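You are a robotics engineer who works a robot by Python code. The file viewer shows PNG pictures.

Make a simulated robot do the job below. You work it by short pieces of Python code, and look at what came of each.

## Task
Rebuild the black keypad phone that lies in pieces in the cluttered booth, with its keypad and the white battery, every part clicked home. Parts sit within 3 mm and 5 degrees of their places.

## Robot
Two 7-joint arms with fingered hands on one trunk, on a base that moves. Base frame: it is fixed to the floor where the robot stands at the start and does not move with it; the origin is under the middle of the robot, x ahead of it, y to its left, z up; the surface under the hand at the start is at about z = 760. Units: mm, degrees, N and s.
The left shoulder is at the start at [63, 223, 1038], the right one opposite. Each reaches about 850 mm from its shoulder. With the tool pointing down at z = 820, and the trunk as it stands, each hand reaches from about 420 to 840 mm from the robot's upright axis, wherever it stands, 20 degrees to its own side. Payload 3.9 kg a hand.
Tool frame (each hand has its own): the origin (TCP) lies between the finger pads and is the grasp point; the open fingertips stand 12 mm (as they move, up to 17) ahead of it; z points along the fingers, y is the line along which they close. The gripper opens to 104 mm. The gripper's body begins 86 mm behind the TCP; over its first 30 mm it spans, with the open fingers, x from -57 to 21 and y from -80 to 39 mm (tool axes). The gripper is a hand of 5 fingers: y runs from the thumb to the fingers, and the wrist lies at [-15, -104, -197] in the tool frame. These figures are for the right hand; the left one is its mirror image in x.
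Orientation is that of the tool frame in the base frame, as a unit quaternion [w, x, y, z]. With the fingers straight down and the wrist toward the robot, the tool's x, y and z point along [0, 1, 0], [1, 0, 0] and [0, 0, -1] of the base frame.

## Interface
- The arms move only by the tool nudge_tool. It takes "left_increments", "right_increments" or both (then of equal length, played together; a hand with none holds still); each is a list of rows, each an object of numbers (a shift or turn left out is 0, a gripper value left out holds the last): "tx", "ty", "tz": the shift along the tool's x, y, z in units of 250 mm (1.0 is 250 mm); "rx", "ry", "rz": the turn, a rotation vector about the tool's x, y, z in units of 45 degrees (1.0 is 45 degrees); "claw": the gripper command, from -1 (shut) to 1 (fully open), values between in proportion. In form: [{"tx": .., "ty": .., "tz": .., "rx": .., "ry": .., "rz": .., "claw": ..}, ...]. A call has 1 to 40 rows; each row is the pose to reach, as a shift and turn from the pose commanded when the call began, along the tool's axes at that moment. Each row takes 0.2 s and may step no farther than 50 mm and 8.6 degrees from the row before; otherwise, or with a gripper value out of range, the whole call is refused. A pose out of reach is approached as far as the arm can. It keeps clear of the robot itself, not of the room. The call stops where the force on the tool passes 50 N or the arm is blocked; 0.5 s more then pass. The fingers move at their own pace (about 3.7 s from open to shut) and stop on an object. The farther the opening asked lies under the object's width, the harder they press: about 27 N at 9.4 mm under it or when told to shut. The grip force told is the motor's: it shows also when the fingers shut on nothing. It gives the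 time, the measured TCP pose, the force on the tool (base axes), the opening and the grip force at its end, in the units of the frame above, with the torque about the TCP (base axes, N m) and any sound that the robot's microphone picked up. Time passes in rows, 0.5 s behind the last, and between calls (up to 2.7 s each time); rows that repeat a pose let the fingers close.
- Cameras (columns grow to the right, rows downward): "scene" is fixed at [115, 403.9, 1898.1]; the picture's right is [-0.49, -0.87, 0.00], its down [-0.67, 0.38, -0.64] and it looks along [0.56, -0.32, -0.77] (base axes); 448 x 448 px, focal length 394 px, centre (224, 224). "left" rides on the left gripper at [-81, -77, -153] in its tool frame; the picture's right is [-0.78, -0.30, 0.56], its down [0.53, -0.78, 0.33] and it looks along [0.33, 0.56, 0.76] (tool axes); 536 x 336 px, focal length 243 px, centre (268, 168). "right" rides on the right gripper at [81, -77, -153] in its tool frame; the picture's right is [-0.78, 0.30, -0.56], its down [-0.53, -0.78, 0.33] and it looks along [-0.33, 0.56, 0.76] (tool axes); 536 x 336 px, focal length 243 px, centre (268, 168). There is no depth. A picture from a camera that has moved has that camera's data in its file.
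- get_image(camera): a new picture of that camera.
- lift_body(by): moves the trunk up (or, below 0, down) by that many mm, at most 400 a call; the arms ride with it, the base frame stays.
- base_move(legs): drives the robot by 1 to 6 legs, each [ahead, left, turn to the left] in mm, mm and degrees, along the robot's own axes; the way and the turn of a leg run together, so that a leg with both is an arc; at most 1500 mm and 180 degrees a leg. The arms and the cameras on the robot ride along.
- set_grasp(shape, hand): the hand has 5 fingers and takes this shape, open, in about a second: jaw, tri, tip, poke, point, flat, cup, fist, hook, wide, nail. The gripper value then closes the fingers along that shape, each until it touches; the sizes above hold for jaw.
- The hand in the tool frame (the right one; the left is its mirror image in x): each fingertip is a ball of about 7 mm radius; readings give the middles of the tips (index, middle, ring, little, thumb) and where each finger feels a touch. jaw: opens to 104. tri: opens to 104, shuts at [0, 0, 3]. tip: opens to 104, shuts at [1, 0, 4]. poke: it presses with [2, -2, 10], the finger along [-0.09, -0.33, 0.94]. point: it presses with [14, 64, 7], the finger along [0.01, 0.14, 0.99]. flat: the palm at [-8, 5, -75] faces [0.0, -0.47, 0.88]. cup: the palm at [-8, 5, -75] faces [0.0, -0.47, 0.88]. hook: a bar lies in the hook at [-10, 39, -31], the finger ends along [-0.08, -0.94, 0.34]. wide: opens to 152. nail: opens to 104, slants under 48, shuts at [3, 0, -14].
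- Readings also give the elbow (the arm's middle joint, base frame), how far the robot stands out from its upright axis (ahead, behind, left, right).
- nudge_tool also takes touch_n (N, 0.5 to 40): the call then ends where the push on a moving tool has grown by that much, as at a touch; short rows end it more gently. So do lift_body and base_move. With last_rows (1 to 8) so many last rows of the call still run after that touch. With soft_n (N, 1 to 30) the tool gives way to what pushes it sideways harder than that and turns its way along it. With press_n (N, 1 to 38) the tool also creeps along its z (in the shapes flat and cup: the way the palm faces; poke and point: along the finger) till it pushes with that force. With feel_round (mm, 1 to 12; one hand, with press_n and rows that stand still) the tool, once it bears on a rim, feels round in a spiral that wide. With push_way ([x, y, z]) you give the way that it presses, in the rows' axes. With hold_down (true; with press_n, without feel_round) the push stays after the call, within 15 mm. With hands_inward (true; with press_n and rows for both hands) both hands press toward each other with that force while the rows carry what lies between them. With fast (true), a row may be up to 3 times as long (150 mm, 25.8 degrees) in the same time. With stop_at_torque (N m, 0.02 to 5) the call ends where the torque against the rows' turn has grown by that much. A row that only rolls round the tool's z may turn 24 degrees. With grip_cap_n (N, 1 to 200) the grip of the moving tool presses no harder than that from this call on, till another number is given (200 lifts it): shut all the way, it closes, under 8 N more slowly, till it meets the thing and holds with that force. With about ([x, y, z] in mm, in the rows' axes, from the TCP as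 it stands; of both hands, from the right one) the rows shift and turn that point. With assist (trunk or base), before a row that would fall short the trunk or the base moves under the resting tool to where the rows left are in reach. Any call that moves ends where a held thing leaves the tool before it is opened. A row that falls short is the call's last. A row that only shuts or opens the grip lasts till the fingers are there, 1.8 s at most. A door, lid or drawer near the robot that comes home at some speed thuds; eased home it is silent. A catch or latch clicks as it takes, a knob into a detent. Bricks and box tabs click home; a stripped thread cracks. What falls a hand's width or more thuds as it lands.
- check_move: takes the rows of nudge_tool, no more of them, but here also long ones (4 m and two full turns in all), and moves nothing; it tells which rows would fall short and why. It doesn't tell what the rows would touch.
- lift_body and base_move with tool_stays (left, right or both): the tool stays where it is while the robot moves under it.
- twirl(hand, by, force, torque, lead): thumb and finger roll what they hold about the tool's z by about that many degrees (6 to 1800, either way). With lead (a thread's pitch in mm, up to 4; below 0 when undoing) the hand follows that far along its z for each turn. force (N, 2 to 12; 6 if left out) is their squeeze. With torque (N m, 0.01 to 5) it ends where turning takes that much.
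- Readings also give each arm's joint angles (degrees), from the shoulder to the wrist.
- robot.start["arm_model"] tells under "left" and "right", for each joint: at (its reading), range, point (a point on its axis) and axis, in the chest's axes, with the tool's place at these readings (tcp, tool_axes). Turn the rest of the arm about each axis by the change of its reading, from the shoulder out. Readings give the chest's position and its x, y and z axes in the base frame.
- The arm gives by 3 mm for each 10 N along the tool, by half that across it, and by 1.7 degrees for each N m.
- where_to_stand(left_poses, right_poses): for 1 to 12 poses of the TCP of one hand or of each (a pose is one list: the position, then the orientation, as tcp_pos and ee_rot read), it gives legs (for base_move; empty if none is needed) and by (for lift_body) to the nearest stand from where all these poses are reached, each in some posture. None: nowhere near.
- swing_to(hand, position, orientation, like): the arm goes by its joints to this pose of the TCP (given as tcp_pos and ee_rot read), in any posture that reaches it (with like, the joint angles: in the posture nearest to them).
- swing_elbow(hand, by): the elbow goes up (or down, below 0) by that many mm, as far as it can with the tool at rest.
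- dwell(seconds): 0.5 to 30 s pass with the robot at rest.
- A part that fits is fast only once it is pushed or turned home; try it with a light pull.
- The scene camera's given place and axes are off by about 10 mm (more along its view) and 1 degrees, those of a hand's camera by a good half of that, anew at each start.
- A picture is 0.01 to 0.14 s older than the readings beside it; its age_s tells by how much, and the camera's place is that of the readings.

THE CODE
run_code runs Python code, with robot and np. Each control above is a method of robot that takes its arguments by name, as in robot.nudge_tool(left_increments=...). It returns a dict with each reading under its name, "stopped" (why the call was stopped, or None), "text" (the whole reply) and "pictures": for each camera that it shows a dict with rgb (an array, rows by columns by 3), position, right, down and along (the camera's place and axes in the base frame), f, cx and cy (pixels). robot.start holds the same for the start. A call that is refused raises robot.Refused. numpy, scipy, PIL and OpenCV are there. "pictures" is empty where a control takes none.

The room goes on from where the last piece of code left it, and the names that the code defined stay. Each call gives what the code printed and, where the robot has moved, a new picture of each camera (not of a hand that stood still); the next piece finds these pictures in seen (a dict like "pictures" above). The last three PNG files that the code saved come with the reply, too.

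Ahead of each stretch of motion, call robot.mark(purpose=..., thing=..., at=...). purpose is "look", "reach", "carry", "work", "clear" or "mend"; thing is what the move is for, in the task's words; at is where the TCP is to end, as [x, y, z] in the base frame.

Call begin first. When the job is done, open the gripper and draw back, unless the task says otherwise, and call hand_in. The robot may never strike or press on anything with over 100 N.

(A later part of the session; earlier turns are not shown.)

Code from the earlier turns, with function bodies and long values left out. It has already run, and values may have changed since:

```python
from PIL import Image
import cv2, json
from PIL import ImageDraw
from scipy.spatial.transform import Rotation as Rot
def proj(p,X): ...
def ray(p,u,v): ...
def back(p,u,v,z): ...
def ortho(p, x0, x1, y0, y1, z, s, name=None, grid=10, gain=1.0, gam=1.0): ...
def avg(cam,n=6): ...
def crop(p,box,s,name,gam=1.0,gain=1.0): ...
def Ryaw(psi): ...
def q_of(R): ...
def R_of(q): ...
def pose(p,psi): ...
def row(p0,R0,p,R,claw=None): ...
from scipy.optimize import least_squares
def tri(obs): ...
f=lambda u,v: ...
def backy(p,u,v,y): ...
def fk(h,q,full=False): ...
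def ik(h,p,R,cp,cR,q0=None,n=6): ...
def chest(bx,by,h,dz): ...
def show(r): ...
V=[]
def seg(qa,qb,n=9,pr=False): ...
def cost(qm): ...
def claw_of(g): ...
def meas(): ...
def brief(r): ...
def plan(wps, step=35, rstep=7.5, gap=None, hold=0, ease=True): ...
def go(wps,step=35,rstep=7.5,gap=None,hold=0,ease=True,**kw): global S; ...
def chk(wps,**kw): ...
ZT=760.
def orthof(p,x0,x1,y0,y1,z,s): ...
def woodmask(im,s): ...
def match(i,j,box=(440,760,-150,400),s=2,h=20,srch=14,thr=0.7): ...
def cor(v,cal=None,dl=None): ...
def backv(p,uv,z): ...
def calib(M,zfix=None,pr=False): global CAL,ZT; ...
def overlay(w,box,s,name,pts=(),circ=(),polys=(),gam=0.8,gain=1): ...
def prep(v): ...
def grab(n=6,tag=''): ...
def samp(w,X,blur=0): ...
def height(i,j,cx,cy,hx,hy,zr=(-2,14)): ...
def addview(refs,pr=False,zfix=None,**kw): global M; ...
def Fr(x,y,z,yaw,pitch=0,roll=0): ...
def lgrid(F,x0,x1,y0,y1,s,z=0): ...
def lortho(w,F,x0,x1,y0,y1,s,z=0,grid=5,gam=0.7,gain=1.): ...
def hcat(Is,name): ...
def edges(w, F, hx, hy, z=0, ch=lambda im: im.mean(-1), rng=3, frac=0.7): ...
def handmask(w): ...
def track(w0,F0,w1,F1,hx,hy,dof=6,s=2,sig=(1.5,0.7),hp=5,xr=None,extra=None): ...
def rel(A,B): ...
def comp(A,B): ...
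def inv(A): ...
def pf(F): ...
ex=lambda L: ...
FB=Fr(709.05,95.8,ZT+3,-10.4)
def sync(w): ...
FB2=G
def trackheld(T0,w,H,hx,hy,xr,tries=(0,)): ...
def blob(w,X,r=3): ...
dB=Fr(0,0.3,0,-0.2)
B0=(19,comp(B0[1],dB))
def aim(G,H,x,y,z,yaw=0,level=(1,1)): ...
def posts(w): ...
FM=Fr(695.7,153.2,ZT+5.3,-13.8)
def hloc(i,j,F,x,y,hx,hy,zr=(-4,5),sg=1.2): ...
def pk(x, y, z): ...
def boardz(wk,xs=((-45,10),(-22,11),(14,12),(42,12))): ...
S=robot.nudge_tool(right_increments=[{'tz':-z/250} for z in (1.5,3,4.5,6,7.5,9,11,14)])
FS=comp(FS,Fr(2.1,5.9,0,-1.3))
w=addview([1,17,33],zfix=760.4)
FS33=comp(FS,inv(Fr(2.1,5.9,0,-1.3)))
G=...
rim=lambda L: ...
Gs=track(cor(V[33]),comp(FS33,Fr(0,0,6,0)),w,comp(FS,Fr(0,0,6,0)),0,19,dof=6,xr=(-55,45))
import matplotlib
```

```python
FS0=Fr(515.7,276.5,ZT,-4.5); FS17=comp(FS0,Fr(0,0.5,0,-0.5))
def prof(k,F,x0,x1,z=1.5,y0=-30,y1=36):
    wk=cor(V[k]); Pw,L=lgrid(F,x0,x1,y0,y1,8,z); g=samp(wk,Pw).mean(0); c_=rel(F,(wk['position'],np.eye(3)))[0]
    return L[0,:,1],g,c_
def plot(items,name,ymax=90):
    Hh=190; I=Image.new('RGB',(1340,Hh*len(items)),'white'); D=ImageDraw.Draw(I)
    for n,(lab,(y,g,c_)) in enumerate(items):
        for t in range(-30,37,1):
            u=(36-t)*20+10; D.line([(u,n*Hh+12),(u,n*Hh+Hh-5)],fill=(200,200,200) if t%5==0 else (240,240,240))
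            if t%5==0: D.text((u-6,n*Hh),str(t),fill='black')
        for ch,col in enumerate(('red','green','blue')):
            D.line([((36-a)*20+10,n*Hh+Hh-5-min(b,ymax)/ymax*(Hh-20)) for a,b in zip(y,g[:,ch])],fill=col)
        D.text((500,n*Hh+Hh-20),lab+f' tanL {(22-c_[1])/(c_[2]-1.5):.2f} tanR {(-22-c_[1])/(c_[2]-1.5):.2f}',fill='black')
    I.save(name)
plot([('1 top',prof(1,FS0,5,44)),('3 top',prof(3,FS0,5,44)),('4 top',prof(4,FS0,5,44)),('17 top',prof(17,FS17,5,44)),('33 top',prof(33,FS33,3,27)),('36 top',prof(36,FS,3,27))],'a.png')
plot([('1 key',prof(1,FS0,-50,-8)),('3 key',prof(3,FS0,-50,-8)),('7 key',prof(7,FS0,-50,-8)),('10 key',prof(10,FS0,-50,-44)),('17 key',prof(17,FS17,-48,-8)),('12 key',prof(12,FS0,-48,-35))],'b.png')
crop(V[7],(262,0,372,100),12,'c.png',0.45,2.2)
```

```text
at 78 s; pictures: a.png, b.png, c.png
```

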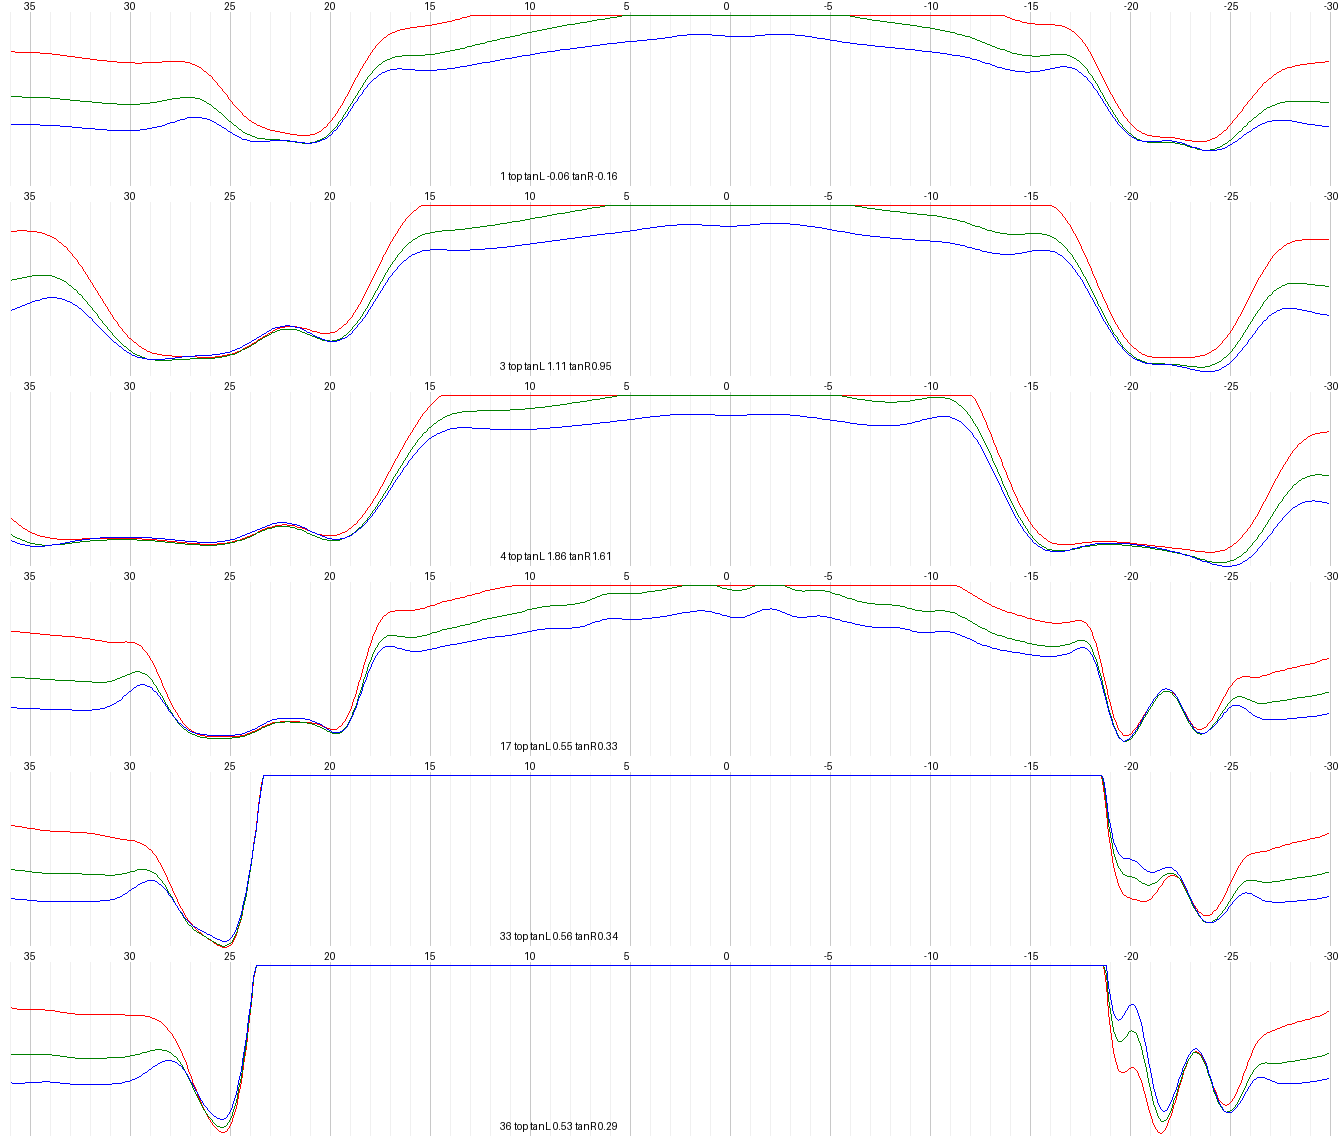

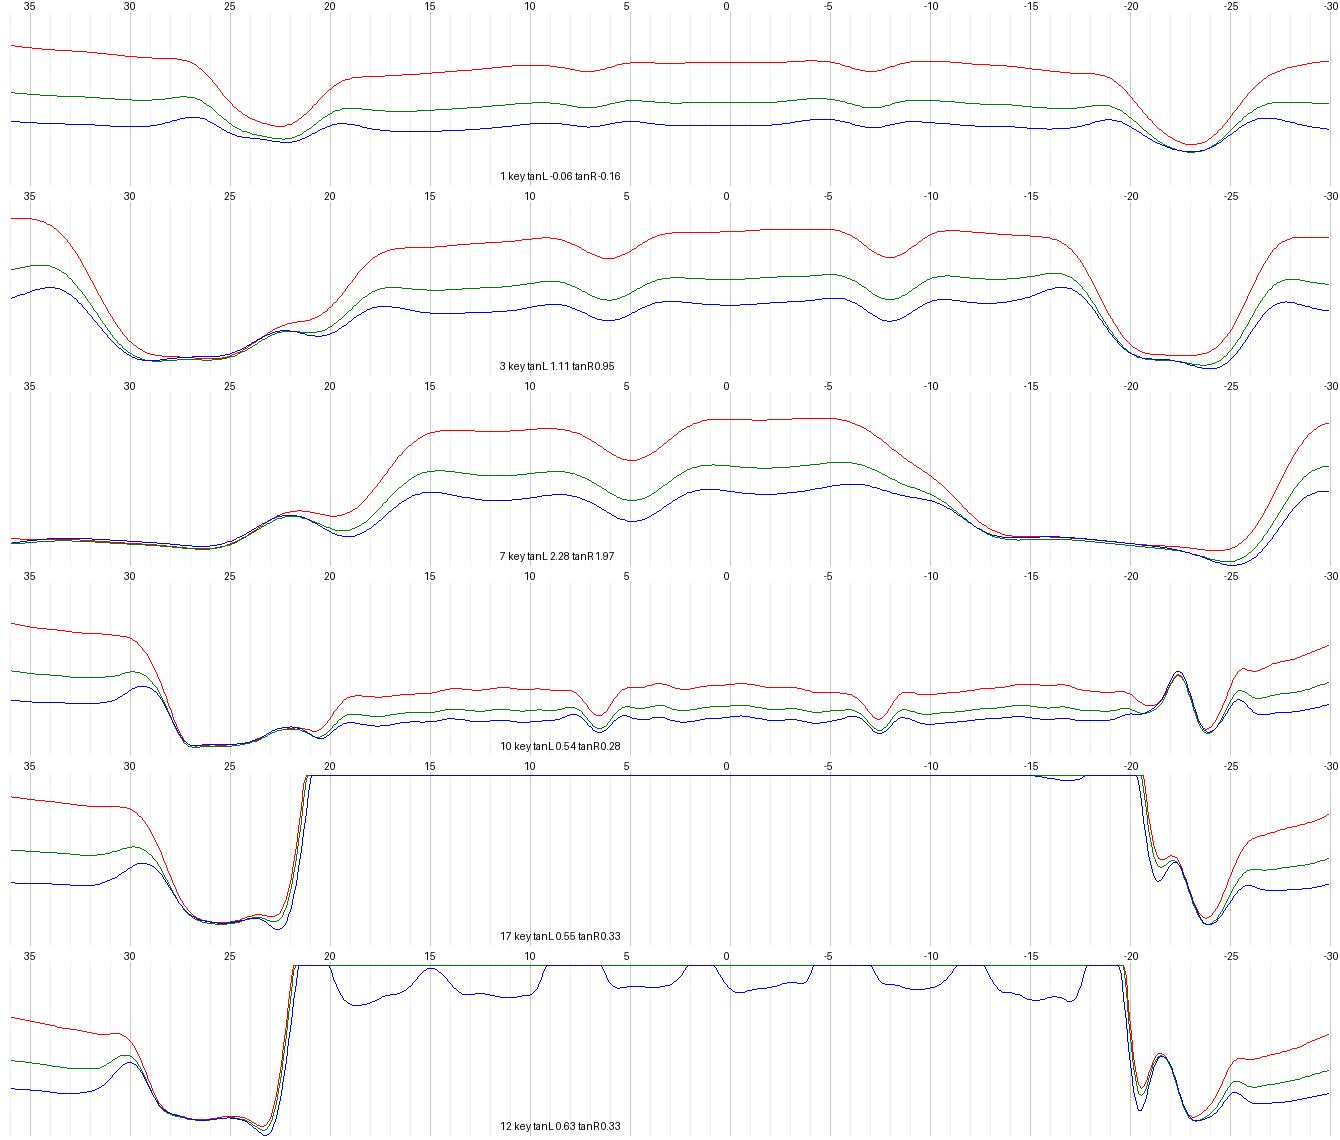

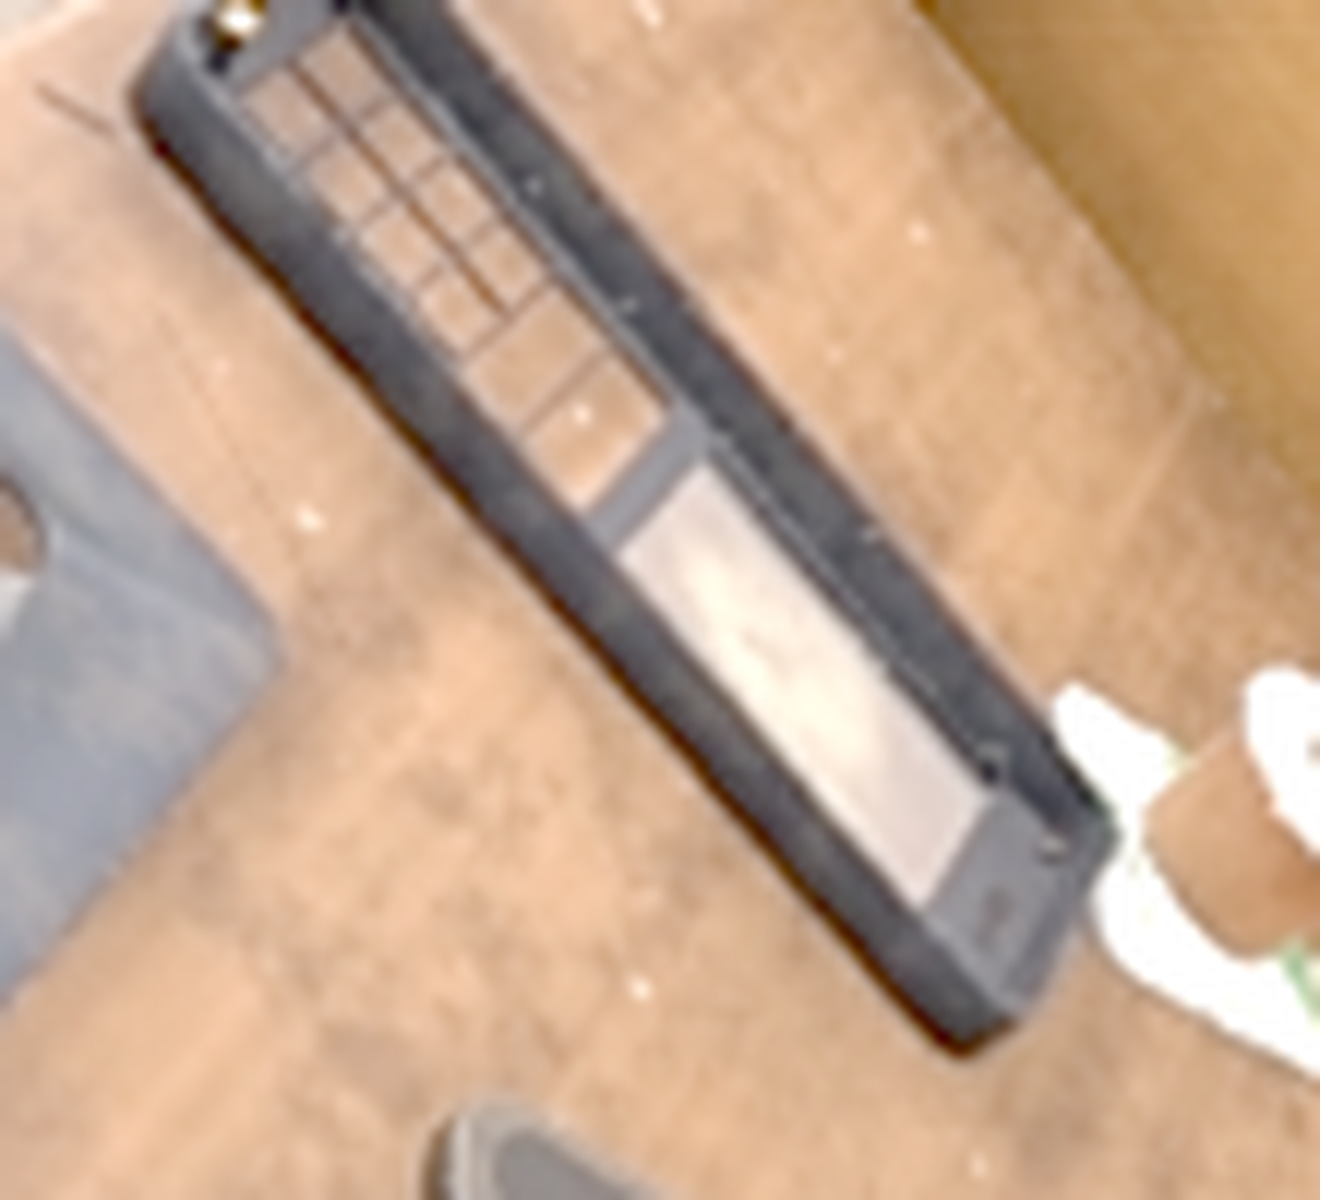

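```python
def track(w0,F0,w1,F1,hx,hy,dof=6,s=2,sig=(1.5,0.7),hp=5,xr=None,extra=None,hm=None,quiet=False,lin=False,m0=False):
    x0,x1=xr or (-hx,hx)
    P0,L=lgrid(F0,x0,x1,-hy,hy,s); m1=handmask(w1)
    if hm is not None: L[...,2]=hm(L); P0=L@F0[1].T+F0[0]
    def mk(w,Pw,m): 
        uv=proj(w,Pw).astype(np.float32)-.5; return cv2.remap(m.astype(np.float32),uv[...,0],uv[...,1],cv2.INTER_LINEAR,borderValue=1)<0.1
    F=F1
    for sg in sig:
        m=mk(w1,L@F[1].T+F[0],m1)
        if m0: m&=mk(w0,P0,handmask(w0))
        if extra is not None: m&=extra(L)
        mf=m.astype(np.float32)[...,None]
        def filt(im):
            im=np.log(np.clip(im,0,None)+(200 if lin else 15))
            nb=lambda z:cv2.GaussianBlur(im*mf,(0,0),z*s)/(cv2.GaussianBlur(mf,(0,0),z*s)[...,None]+1e-4)
            o=(nb(sg)-nb(hp))[m]; return o/np.sqrt((o*o).sum())
        a=filt(samp(w0,P0))
        def mkF(x):
            y=np.zeros(6); y[[0,1,5,2,3,4][:dof]]=x
            return (F[0]+F[1]@y[:3],F[1]@Rot.from_rotvec(np.radians(y[3:])).as_matrix())
        def res(x):
            G=mkF(x); return (filt(samp(w1,L@G[1].T+G[0]))-a).ravel()
        def jac(x): return np.stack([(res(x+e*.15)-res(x-e*.15))/.3 for e in np.eye(dof)],1)
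        sol=least_squares(res,np.zeros(dof),jac=jac,max_nfev=30); F=mkF(sol.x)
    track.ncc=1-sol.cost
    if not quiet: print('ncc',round(1-sol.cost,3),end=' ')
    return F
def bh(L):
    x,y=L[...,0],L[...,1]; h=np.full(x.shape,-0.9)
    h[(x>-33)&(x<-2)&(y>1)]=-0.4; h[(x>-1.5)|((x>-9)&(y<4))]=0.3; h[x>30.5]=1.6; h[(x<-49)&(np.abs(y-1)<6)]=0.6; h[(np.abs(x+42)<4)&(np.abs(y-16)<4)]=0.1
    h[(x<-21)&(x>-53)&(y<-8)]=-0.4
    return cv2.GaussianBlur(h,(0,0),2)
refs={18:B0[1],19:B0[1],20:B0[1]}
F2=track(cor(V[19]),B0[1],cor(V[23]),comp(FB2,dB),55,20,dof=3,hm=bh,lin=True,m0=True); F2=(np.r_[F2[0][:2],ZT+3],Fr(0,0,0,Rot.from_matrix(F2[1]).as_euler('ZYX',degrees=True)[0])[1]); refs[23]=F2; refs[24]=F2
FS=comp(FS,comp(Fr(-55.8,-0.1,0,-1.0),Fr(55.9,0,0,0)))
def boardpose(k,Fs,xr=(-55,54),ex=None):
    out=[]
    for r_,F_ in refs.items():
        G=track(cor(V[r_]),F_,cor(V[k]),comp(Fs,Fr(0,0.3,6.3,0)),55,20.5,xr=xr,sig=(1.5,1.0),hm=bh,quiet=True,lin=True,m0=True,extra=ex); Q=rel(Fs,G)
        out.append(np.r_[Q[0],Rot.from_matrix(Q[1]).as_euler('ZYX',degrees=True),track.ncc])
    print(k,V[k]['tag']); print(np.array(out))
boardpose(31,FS33); boardpose(32,FS33,ex=lambda L:(L[...,0]<-3)|((L[...,1]<-7)&(L[...,0]<7))); boardpose(33,FS33); boardpose(36,FS,ex=lambda L:(L[...,0]<47)|(L[...,1]<2))
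```

```text
ncc 0.993 31 board released
[[ 0.04  0.15  7.26  0.45 -0.35  0.16  0.98]
 [ 0.09  0.27  7.03  0.31 -0.55  0.07  0.96]
 [ 0.1   0.28  6.9   0.37 -0.41  0.2   0.96]
 [ 0.18  0.4   6.81  0.38 -0.6   0.26  0.96]
 [-0.16 -0.04  7.59  0.68 -0.05  0.46  0.98]]
32 board pressed
[[ 0.09  0.23  5.96  0.81  0.17  0.81  0.97]
 [ 0.29  0.44  5.49  0.49 -0.32  0.91  0.96]
 [ 0.23  0.38  5.47  0.59 -0.05  0.76  0.96]
 [ 0.29  0.45  5.49  0.57 -0.33  0.76  0.96]
 [-0.13  0.07  6.21  1.13  0.74  0.88  0.97]]
33 shell with board
[[ 0.29 -0.03  6.22  0.37  1.6  -0.14  0.98]
 [ 0.3   0.01  6.07  0.23  1.37 -0.21  0.98]
 [ 0.27 -0.05  6.07  0.19  1.37 -0.32  0.98]
 [ 0.35  0.07  5.99  0.21  1.14 -0.32  0.98]
 [ 0.12 -0.24  6.67  0.68  1.92  0.45  0.97]]
36 over board top
[[-0.23  0.57  7.56  1.49  0.28  0.11  0.95]
 [-0.29  0.56  7.53  1.29 -0.06  0.05  0.98]
 [-0.32  0.5   7.53  1.28 -0.05 -0.    0.98]
 [-0.29  0.55  7.63  1.31 -0.25 -0.07  0.98]
 [-0.31  0.26  8.24  1.84  0.66  0.7   0.9 ]]
at 78 s; pictures: none, as the robot has not moved
```

```python
sync(w)
robot.mark(purpose='work',thing='main board',at=pk(42,0,778).tolist())
go([(pk(42,0,784),84,9)],ease=False)
go([(pk(42,0,781),84,3)],hold=5,press_n=2.5,push_way=[0,0,1],ease=False)
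v=grab(8,tag='top 2.5N'); w=addview([33,36],zfix=760.4)
def diffz(k0,k1,xs=((-45,10),(-22,11),(0,10),(20,10))):
    w0,w1=cor(V[k0]),cor(V[k1]); F6=comp(FS,Fr(0,0,7,0))
    Gs=track(w0,F6,w1,F6,0,29,dof=3,xr=(-64,25),extra=lambda L:((L[...,1]<-23.3)|((L[...,1]>24)&(L[...,0]<5))|(L[...,0]<-58.5)),quiet=True,lin=True); print('shell',pf(rel(F6,Gs)))
    for xc,h in xs:
        Gk=track(w0,comp(F6,Fr(xc,0,0,0)),w1,comp(Gs,Fr(xc,0,0,0)),h,19,dof=2,quiet=True,lin=True,sig=(1.5,1)); print('  ',xc,(rel(Gs,Gk)[0]-[xc,0,0])[:2],round(track.ncc,2))
diffz(36,37)
```

```text
stopped: None | clock: 79.0 | tcp_pos: [561.7, 274.6, 785.5] | ee_rot: [0.0, 0.05, 0.999, -0.001] | ft_force: [-0.5, 0.5, 0.1] | moment: [0.01, 0.02, 0.01] | finger_gap: 0.2 | grip_force: 0.1 | fingertips: [[2.0, 1.0, 2.9], [-8.5, -4.5, -47.3], [-25.3, -7.2, -55.1], [-37.7, -9.0, -61.7], [6.0, -2.8, -40.3]] | joint angles: [72.3, 28.0, -57.7, 90.6, 76.9, -71.7, -20.5] | elbow: [419.7, -86.1, 906.1] | right joints allow a turn about the tool's z of: [190.0, -140.0]
stopped: None | clock: 80.5 | tcp_pos: [560.6, 275.7, 779.1] | ee_rot: [0.0, 0.05, 0.999, -0.001] | ft_force: [-0.6, 0.1, 3.3] | mean force: [0.11, 0.33, 1.48] | moment: [0.05, 0.05, 0.0] | finger_gap: 0.2 | grip_force: 0.0 | fingertips: [[2.0, 1.0, 2.9], [-8.5, -4.5, -47.3], [-25.3, -7.2, -55.1], [-37.7, -9.0, -61.7], [6.0, -2.8, -40.3]] | touch: [[5.2, 3.8, 10.9], -, -, -, -] | joint angles: [71.6, 28.0, -57.8, 90.3, 76.6, -71.1, -21.0] | elbow: [421.5, -85.4, 903.2] | right joints allow a turn about the tool's z of: [190.0, -140.0]
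matches 104
cal [  0.35  -0.4   -0.44   0.93   0.2    6.21 760.42] sd [0.04 0.03 0.04 0.36 0.36 0.35 0.3 ] med px 0.03942207351553175 3228
view 37 tcp [561.82 275.76 778.53] cmd [562.14 274.76 779.1 ] dl [ 0.05 -0.02  0.06  0.37  0.14 -0.29] psi 84.44682228321892
shell [-0.01 -0.04  0.  ] ypr [-0.06  0.    0.  ]
   -45 [-0.24  0.73] 0.99
   -22 [ 0.01 -0.  ] 0.98
   0 [ 0.04 -0.24] 0.99
   20 [-0.51 -0.54] 0.98
at 81 s; pictures: scene, right
```

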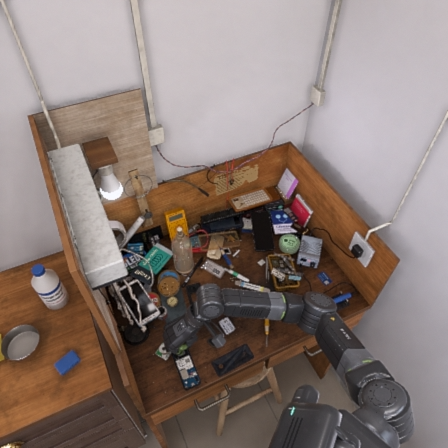

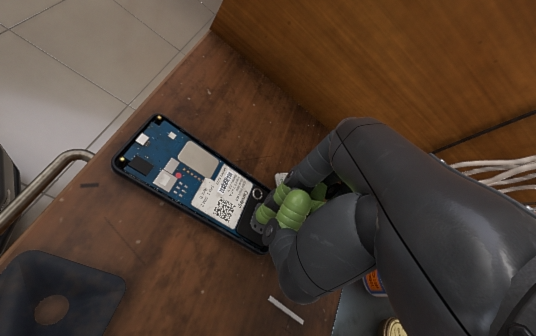

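```python
for n_ in (6,10,15):
    S=robot.nudge_tool(right_increments=[{}]*5,press_n=n_,push_way=[0,0,1]); brief(S)
    v=grab(8,tag=f'top {n_}N'); w=addview([36,37],zfix=760.4); diffz(36,len(V)-1)
    if S.get('heard'): break
```

```text
stopped: None | clock: 82.1 | tcp_pos: [560.8, 275.8, 778.7] | ee_rot: [-0.001, 0.053, 0.999, 0.002] | ft_force: [0.6, -0.5, 5.7] | mean force: [0.81, 1.1, 5.29] | moment: [0.02, 0.01, -0.01] | finger_gap: 0.2 | grip_force: 0.2 | fingertips: [[2.5, -0.8, 3.0], [-8.5, -4.5, -47.3], [-25.3, -7.2, -55.1], [-37.7, -9.0, -61.7], [6.0, -2.8, -40.3]] | touch: [[6.5, 2.8, 11.5], -, -, -, -] | joint angles: [71.4, 28.1, -57.8, 90.5, 76.2, -70.8, -20.5] | elbow: [420.7, -84.7, 904.2] | right joints allow a turn about the tool's z of: [190.0, -140.0] | heard: snap
matches 122
cal [  0.36  -0.4   -0.45   0.93   0.22   6.23 760.42] sd [0.04 0.03 0.04 0.36 0.36 0.35 0.3 ] med px 0.038880456318866746 3350
view 38 tcp [562.13 275.95 778.04] cmd [562.14 274.76 779.1 ] dl [-0.06 -0.09  0.02  0.92  0.38 -0.26] psi 83.93446737588549
shell [-0.55 -0.57  0.  ] ypr [-0.11  0.    0.  ]
   -45 [ 0.07 -0.18] 1.0
   -22 [ 0.16 -0.5 ] 0.99
   0 [ 0.01 -0.61] 0.99
   20 [-0.55 -0.65] 0.98
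at 82 s; pictures: scene
```

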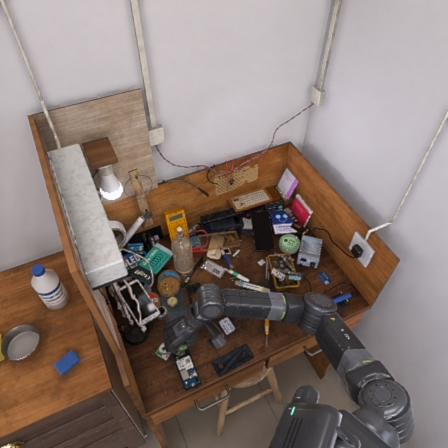

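```python
robot.mark(purpose='clear',thing='main board',at=pk(42,0,790).tolist())
S=robot.nudge_tool(right_increments=[{'tz':-z/250} for z in (2,6,14)]); brief(S)
v=grab(8,tag='top released'); w=addview([36,37],zfix=760.4); diffz(36,len(V)-1); diffz(38,len(V)-1)
```

```text
stopped: None | clock: 83.1 | tcp_pos: [562.1, 275.7, 788.7] | ee_rot: [0.0, 0.053, 0.999, 0.0] | ft_force: [0.7, -0.5, 0.0] | moment: [-0.01, 0.01, 0.01] | finger_gap: 0.2 | grip_force: 0.2 | fingertips: [[1.2, 0.1, 2.9], [-8.5, -4.5, -47.3], [-25.3, -7.2, -55.1], [-37.7, -9.0, -61.7], [6.0, -2.8, -40.3]] | joint angles: [72.5, 28.1, -57.4, 91.0, 76.7, -72.1, -19.6] | elbow: [420.2, -88.7, 906.8] | right joints allow a turn about the tool's z of: [190.0, -140.0] | heard: pop
matches 125
cal [  0.35  -0.4   -0.45   0.93   0.2    6.23 760.42] sd [0.04 0.03 0.04 0.36 0.36 0.35 0.3 ] med px 0.038593485390757604 3475
view 39 tcp [561.43 275.21 789.03] cmd [562.14 274.76 779.1 ] dl [-0.06 -0.   -0.04 -0.67 -0.18 -0.02] psi 83.92761567638405
shell [-0.5  -0.68  0.  ] ypr [-0.11  0.    0.  ]
   -45 [ 0.12 -0.29] 1.0
   -22 [ 0.16 -0.56] 0.99
   0 [ 0.01 -0.65] 1.0
   20 [-0.47 -0.66] 0.99
shell [ 0.08 -0.11  0.  ] ypr [0. 0. 0.]
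   -45 [ 0.02 -0.1 ] 1.0
   -22 [-0.03 -0.04] 1.0
   0 [-0.03 -0.03] 0.99
   20 [0.04 0.12] 0.99
at 83 s; pictures: scene, right
```

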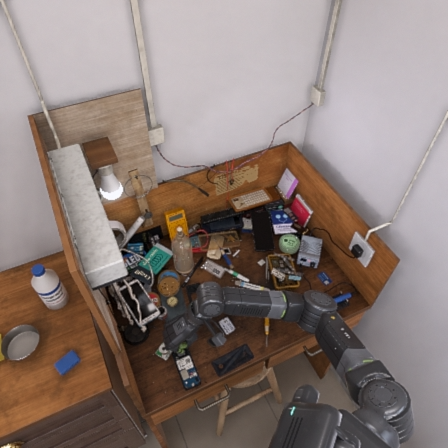

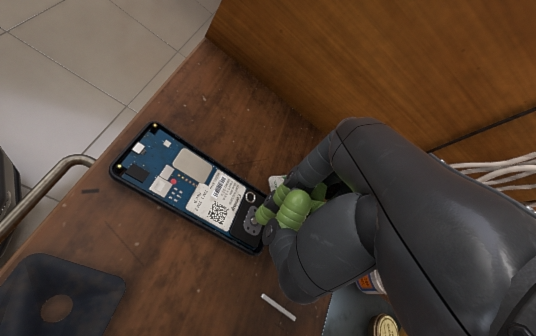

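```python
FS=comp(FS,Fr(-0.5,-0.65,0,-0.11))
boardpose(39,FS,ex=lambda L:(L[...,0]<34))
sync(w)
robot.mark(purpose='work',thing='main board',at=pk(0,0,777).tolist())
go([(pk(8,0,787),84,20),(pk(0,0,782),84,8)])
go([(pk(0,0,780),84,3)],hold=5,press_n=2.5,push_way=[0,0,1],ease=False)
v=grab(8,tag='mid 2.5N'); w=addview([32,36],zfix=760.4); diffz(39,len(V)-1,((-45,10),(-22,11)))
for n_ in (5,9,15):
    if S.get('heard'): break
    S=robot.nudge_tool(right_increments=[{}]*5,press_n=n_,push_way=[0,0,1]); brief(S)
    v=grab(8,tag=f'mid {n_}N'); w=addview([32,40],zfix=760.4); diffz(40,len(V)-1,((-45,10),(-22,11)))
```

```text
39 top released
[[-0.04  0.37  6.33  1.8   2.01  0.12  0.97]
 [-0.09  0.34  6.36  1.61  1.69 -0.15  0.99]
 [-0.12  0.3   6.34  1.6   1.69 -0.22  0.99]
 [-0.1   0.34  6.45  1.66  1.56 -0.26  0.99]
 [-0.15  0.01  7.17  2.05  2.15  0.29  0.93]]
stopped: None | clock: 84.3 | tcp_pos: [519.3, 280.4, 780.5] | ee_rot: [0.0, 0.053, 0.999, 0.0] | ft_force: [0.2, 0.5, -0.3] | moment: [0.01, -0.01, -0.04] | finger_gap: 0.2 | grip_force: 0.0 | fingertips: [[1.9, 0.8, 3.0], [-8.5, -4.5, -47.3], [-25.3, -7.2, -55.1], [-37.7, -9.0, -61.7], [6.0, -2.8, -40.3]] | joint angles: [69.6, 29.6, -58.5, 100.0, 72.9, -71.5, -12.4] | elbow: [414.7, -95.7, 894.1] | right joints allow a turn about the tool's z of: [170.0, -160.0]
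stopped: None | clock: 85.6 | tcp_pos: [519.4, 280.0, 778.8] | ee_rot: [0.0, 0.053, 0.999, 0.001] | ft_force: [0.6, 0.0, 2.2] | mean force: [0.06, 0.03, 2.62] | moment: [0.02, -0.01, 0.0] | finger_gap: 0.2 | grip_force: 0.0 | fingertips: [[1.9, 0.1, 2.7], [-8.5, -4.5, -47.3], [-25.3, -7.2, -55.1], [-37.7, -9.0, -61.7], [6.0, -2.8, -40.3]] | touch: [[5.2, 2.9, 11.5], -, -, -, -] | joint angles: [69.3, 29.6, -58.5, 99.9, 72.7, -71.1, -12.7] | elbow: [410.7, -95.9, 891.7] | right joints allow a turn about the tool's z of: [170.0, -160.0] | heard: snap
matches 77
cal [  0.35  -0.4   -0.45   0.93   0.19   6.23 760.42] sd [0.04 0.03 0.04 0.36 0.36 0.35 0.3 ] med px 0.03829311177746803 3552
view 40 tcp [520.34 281.03 778.23] cmd [519.89 279.51 778.8 ] dl [-0.02 -0.01 -0.04  0.23  0.29  0.18] psi 83.94750289709214
shell [0.61 0.22 0.  ] ypr [0.47 0.   0.  ]
   -45 [-0.25 -0.11] 0.96
   -22 [-0.74 -0.23] 0.91
at 86 s; pictures: scene, right
```

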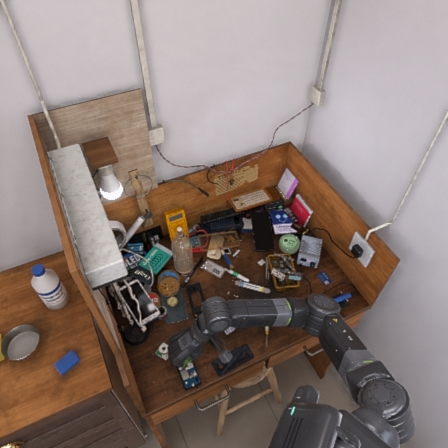

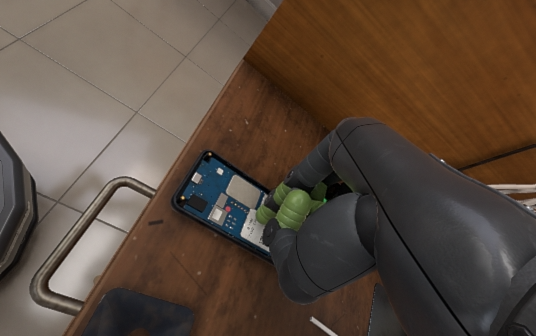

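```python
S=robot.nudge_tool(right_increments=[{}]*6,press_n=1,push_way=[0,0,1]); brief(S)
for i in range(3):
    if S.get('heard'): break
    S=robot.nudge_tool(right_increments=[{'tz':-z/250} for z in (0.15,0.3,0.45,0.6,0.6,0.6)]); brief(S)
v=grab(8,tag='mid eased'); w=addview([32,40],zfix=760.4); diffz(40,len(V)-1,((-45,10),(-22,11)))
```

```text
stopped: None | clock: 87.0 | tcp_pos: [519.5, 279.9, 778.9] | ee_rot: [-0.001, 0.053, 0.999, 0.0] | ft_force: [-0.4, -0.6, 1.0] | mean force: [0.16, -0.02, 1.17] | moment: [0.02, 0.0, 0.02] | finger_gap: 0.2 | grip_force: 0.0 | fingertips: [[1.9, 0.1, 2.7], [-8.5, -4.5, -47.3], [-25.3, -7.2, -55.1], [-37.7, -9.0, -61.7], [6.0, -2.8, -40.3]] | touch: [[5.1, 3.1, 10.5], -, -, -, -] | joint angles: [69.4, 29.5, -58.6, 99.8, 72.7, -71.3, -12.7] | elbow: [413.8, -95.6, 894.1] | right joints allow a turn about the tool's z of: [170.0, -160.0] | heard: pop
matches 78
cal [  0.35  -0.4   -0.45   0.94   0.19   6.24 760.42] sd [0.03 0.03 0.04 0.36 0.36 0.35 0.3 ] med px 0.03773159644905652 3630
view 41 tcp [520.42 280.95 778.31] cmd [519.89 279.51 778.8 ] dl [-0.   -0.03 -0.03  0.28  0.32  0.18] psi 83.95220724717687
shell [0.06 0.01 0.  ] ypr [-0.08  0.    0.  ]
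   -45 [0.11 0.24] 1.0
   -22 [0.14 0.15] 1.0
at 87 s; pictures: scene
```

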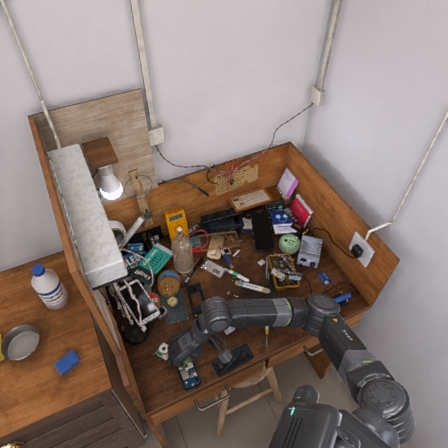

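```python
for z in (8,12,16): print(z,[back(cor(V[k]),*uv,ZT+z) for k,uv in ((18,(281,120)),(22,(269,65)),(1,(266.5,166.5)))])
X,e=tri([(cor(V[18]),281,120),(cor(V[22]),269,65),(cor(V[1]),266.5,166.5)]); print(X,e,rel(FM,(X,np.eye(3)))[0])
hcat([lortho(cor(V[k]),FM,-66,80,-35,100,4,z=z,grid=10,gam=0.5,gain=1.3) for k,z in ((22,X[2]-FM[0][2]),(22,-5.3))],'a.png')
for k in (19,22): edges(cor(V[k]),comp(FM,Fr(2.7,0,0,0)),26.3,18,rng=1.5,frac=0.6)
print([hloc(19,j,FM,*f_) for f_ in [(-53,16,4,5),(-53,-16,4,5),(42,5,6,6),(28,-10,3,7)] for j in (1,18)])
plot([('22 mid',prof(22,FM,-20,20,z=0)),('18 mid',prof(18,FM,-20,20,z=0)),('1 mid',prof(1,FM,-20,20,z=0)),('22 low',prof(22,FM,-55,-50,z=0)),('22 top',prof(22,FM,35,50,z=0))],'b.png')
```

```text
8 [array([728.59, 232.21, 768.42]), array([727.2 , 232.01, 768.42]), array([729.19, 226.22, 768.42])]
12 [array([726.17, 228.27, 772.42]), array([725.56, 226.55, 772.42]), array([725.97, 227.21, 772.42])]
16 [array([723.76, 224.33, 776.42]), array([723.92, 221.09, 776.42]), array([722.75, 228.2 , 776.42])]
[725.79 227.33 772.56] [array([-0.3,  0.4]), array([ 0.4, -0.5]), array([-0., -0.])] [11.54 79.17  6.83]
edges [[26.45, -0.0], [-26.93, -0.83], [18.55, 0.0], [-18.25, 0.0]] centre [698.12 152.76 765.72] size 53.38 36.8
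edges [[25.84, -1.26], [-27.05, -0.0], [18.48, -0.22], [-18.25, 0.0]] centre [697.76 152.81 765.72] size 52.89 36.73
['5.55(0.82)', '5.50(0.98)', '5.60(0.75)', '5.70(0.99)', '10.25(0.53)', '10.25(0.86)', '6.30(0.34)', '5.20(0.79)']
at 87 s; pictures: a.png, b.png
```

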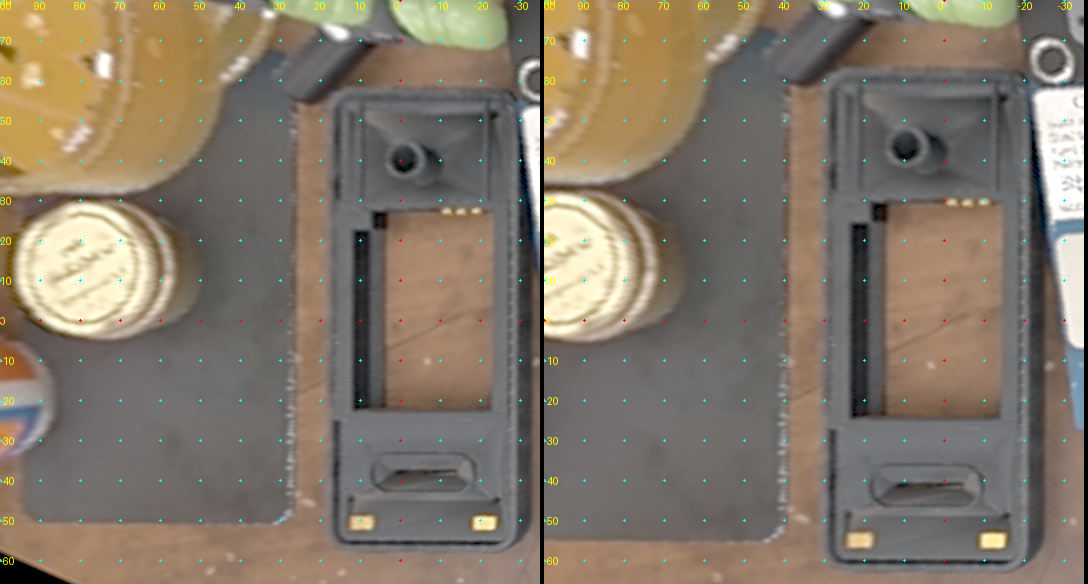

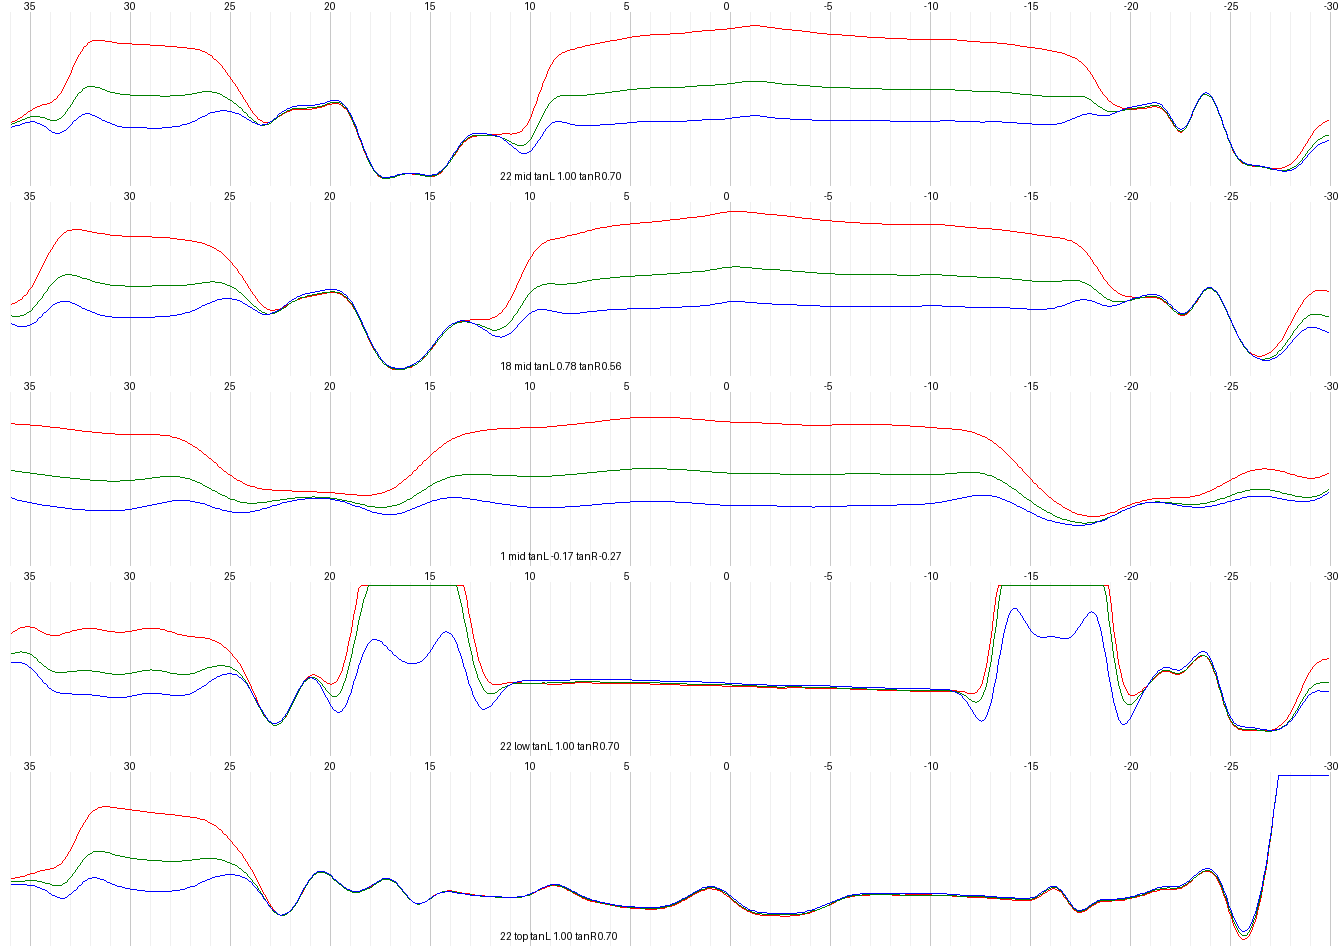

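```python
sync(w)
g=FM[0]+FM[1]@[-1.5,-0.3,0]
robot.mark(purpose='reach',thing='rear frame',at=[float(g[0]),float(g[1]),757])
go([([521,280,795],84,17),([540,265,810],83.5,30)])
S=robot.set_grasp(shape='nail',hand='right')
v=grab(8,tag='shell with board 2'); w=addview([33,36],zfix=760.4)
go([([g[0]-15,g[1]+8,795],77,42),([g[0],g[1],769],76.2,16)],gap=56)
v=grab(8,tag='frame astride'); w=addview([18,23,24],zfix=760.4)
M0=(18,FM)
G=track(cor(V[18]),FM,w,FM,57,22,dof=3,xr=(-57,-20)); print(pf(rel(FM,G)))
tips=[w['tcp']+w['R']@t for t in w['tips']]; print([rel(FM,(t,np.eye(3)))[0] for t in (tips[0],tips[4])])
overlay(w,(150,90,370,320),5,'a.png',pts=[tips[0],tips[4]]+[np.r_[t[:2],ZT] for t in (tips[0],tips[4])],gam=0.55,gain=1.3)
boardpose(42,FS)
hcat([lortho(cor(V[42]),FS,-66,66,-31,31,7,z=z,gam=0.55,gain=1.2) for z in (6,8)],'b.png'); print(posts(cor(V[42])))
```

```text
stopped: None | clock: 88.0 | tcp_pos: [539.0, 264.2, 808.4] | ee_rot: [-0.001, 0.053, 0.999, 0.0] | ft_force: [0.0, 0.3, -0.4] | moment: [-0.02, 0.02, 0.0] | finger_gap: 0.2 | grip_force: 0.0 | fingertips: [[1.9, 0.1, 2.7], [-8.5, -4.5, -47.3], [-25.3, -7.2, -55.1], [-37.7, -9.0, -61.7], [6.0, -2.8, -40.3]] | joint angles: [72.4, 30.8, -56.0, 98.0, 77.0, -74.3, -15.2] | elbow: [418.9, -101.4, 910.5] | right joints allow a turn about the tool's z of: [180.0, -150.0]
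matches 94
cal [  0.35  -0.4   -0.45   0.94   0.19   6.24 760.42] sd [0.03 0.03 0.04 0.36 0.36 0.35 0.3 ] med px 0.03743914174071143 3724
view 42 tcp [538.93 264.78 808.49] cmd [540. 265. 810.] dl [-0.02 -0.01  0.02 -0.22  0.47  0.25] psi 83.94286499036173
stopped: None | clock: 93.8 | tcp_pos: [694.2, 153.0, 766.7] | ee_rot: [-0.003, 0.115, 0.993, 0.001] | ft_force: [0.6, -0.1, -0.5] | moment: [0.0, 0.02, -0.01] | finger_gap: 55.6 | grip_force: 0.1 | fingertips: [[0.2, 34.7, -7.7], [-8.5, -4.5, -47.3], [-25.3, -7.2, -55.1], [-35.8, -8.3, -61.9], [0.3, -36.8, -9.1]] | joint angles: [74.9, 30.7, -50.3, 61.7, 84.1, -73.6, -45.2] | elbow: [426.1, -100.2, 922.5] | right joints allow a turn about the tool's z of: [170.0, -30.0]
matches 136
cal [  0.35  -0.4   -0.45   0.96   0.16   6.21 760.42] sd [0.03 0.03 0.04 0.36 0.36 0.35 0.3 ] med px 0.03750682279936459 3860
view 43 tcp [695.18 153.61 767.79] cmd [694.17 153.27 769.  ] dl [-0.04  0.07 -0.06 -0.18  0.15  1.08] psi 76.70896050396816
ncc 0.949 [-0.    0.05  0.  ] ypr [0.13 0.   0.  ]
[array([-1.06, 34.97,  9.78]), array([ -0.52, -36.53,  11.16])]
42 shell with board 2
[[ 0.04  0.38  6.31  1.64  1.83  0.01  0.98]
 [-0.    0.32  6.35  1.5   1.68 -0.17  0.98]
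 [-0.01  0.32  6.24  1.46  1.61 -0.16  0.98]
 [ 0.    0.37  6.3   1.49  1.44 -0.26  0.98]
 [-0.15  0.06  6.96  1.88  2.1   0.26  0.96]]
[[-55.99, 19.07], [-55.57, -19.09]]
at 94 s; pictures: scene, right, a.png, b.png
```

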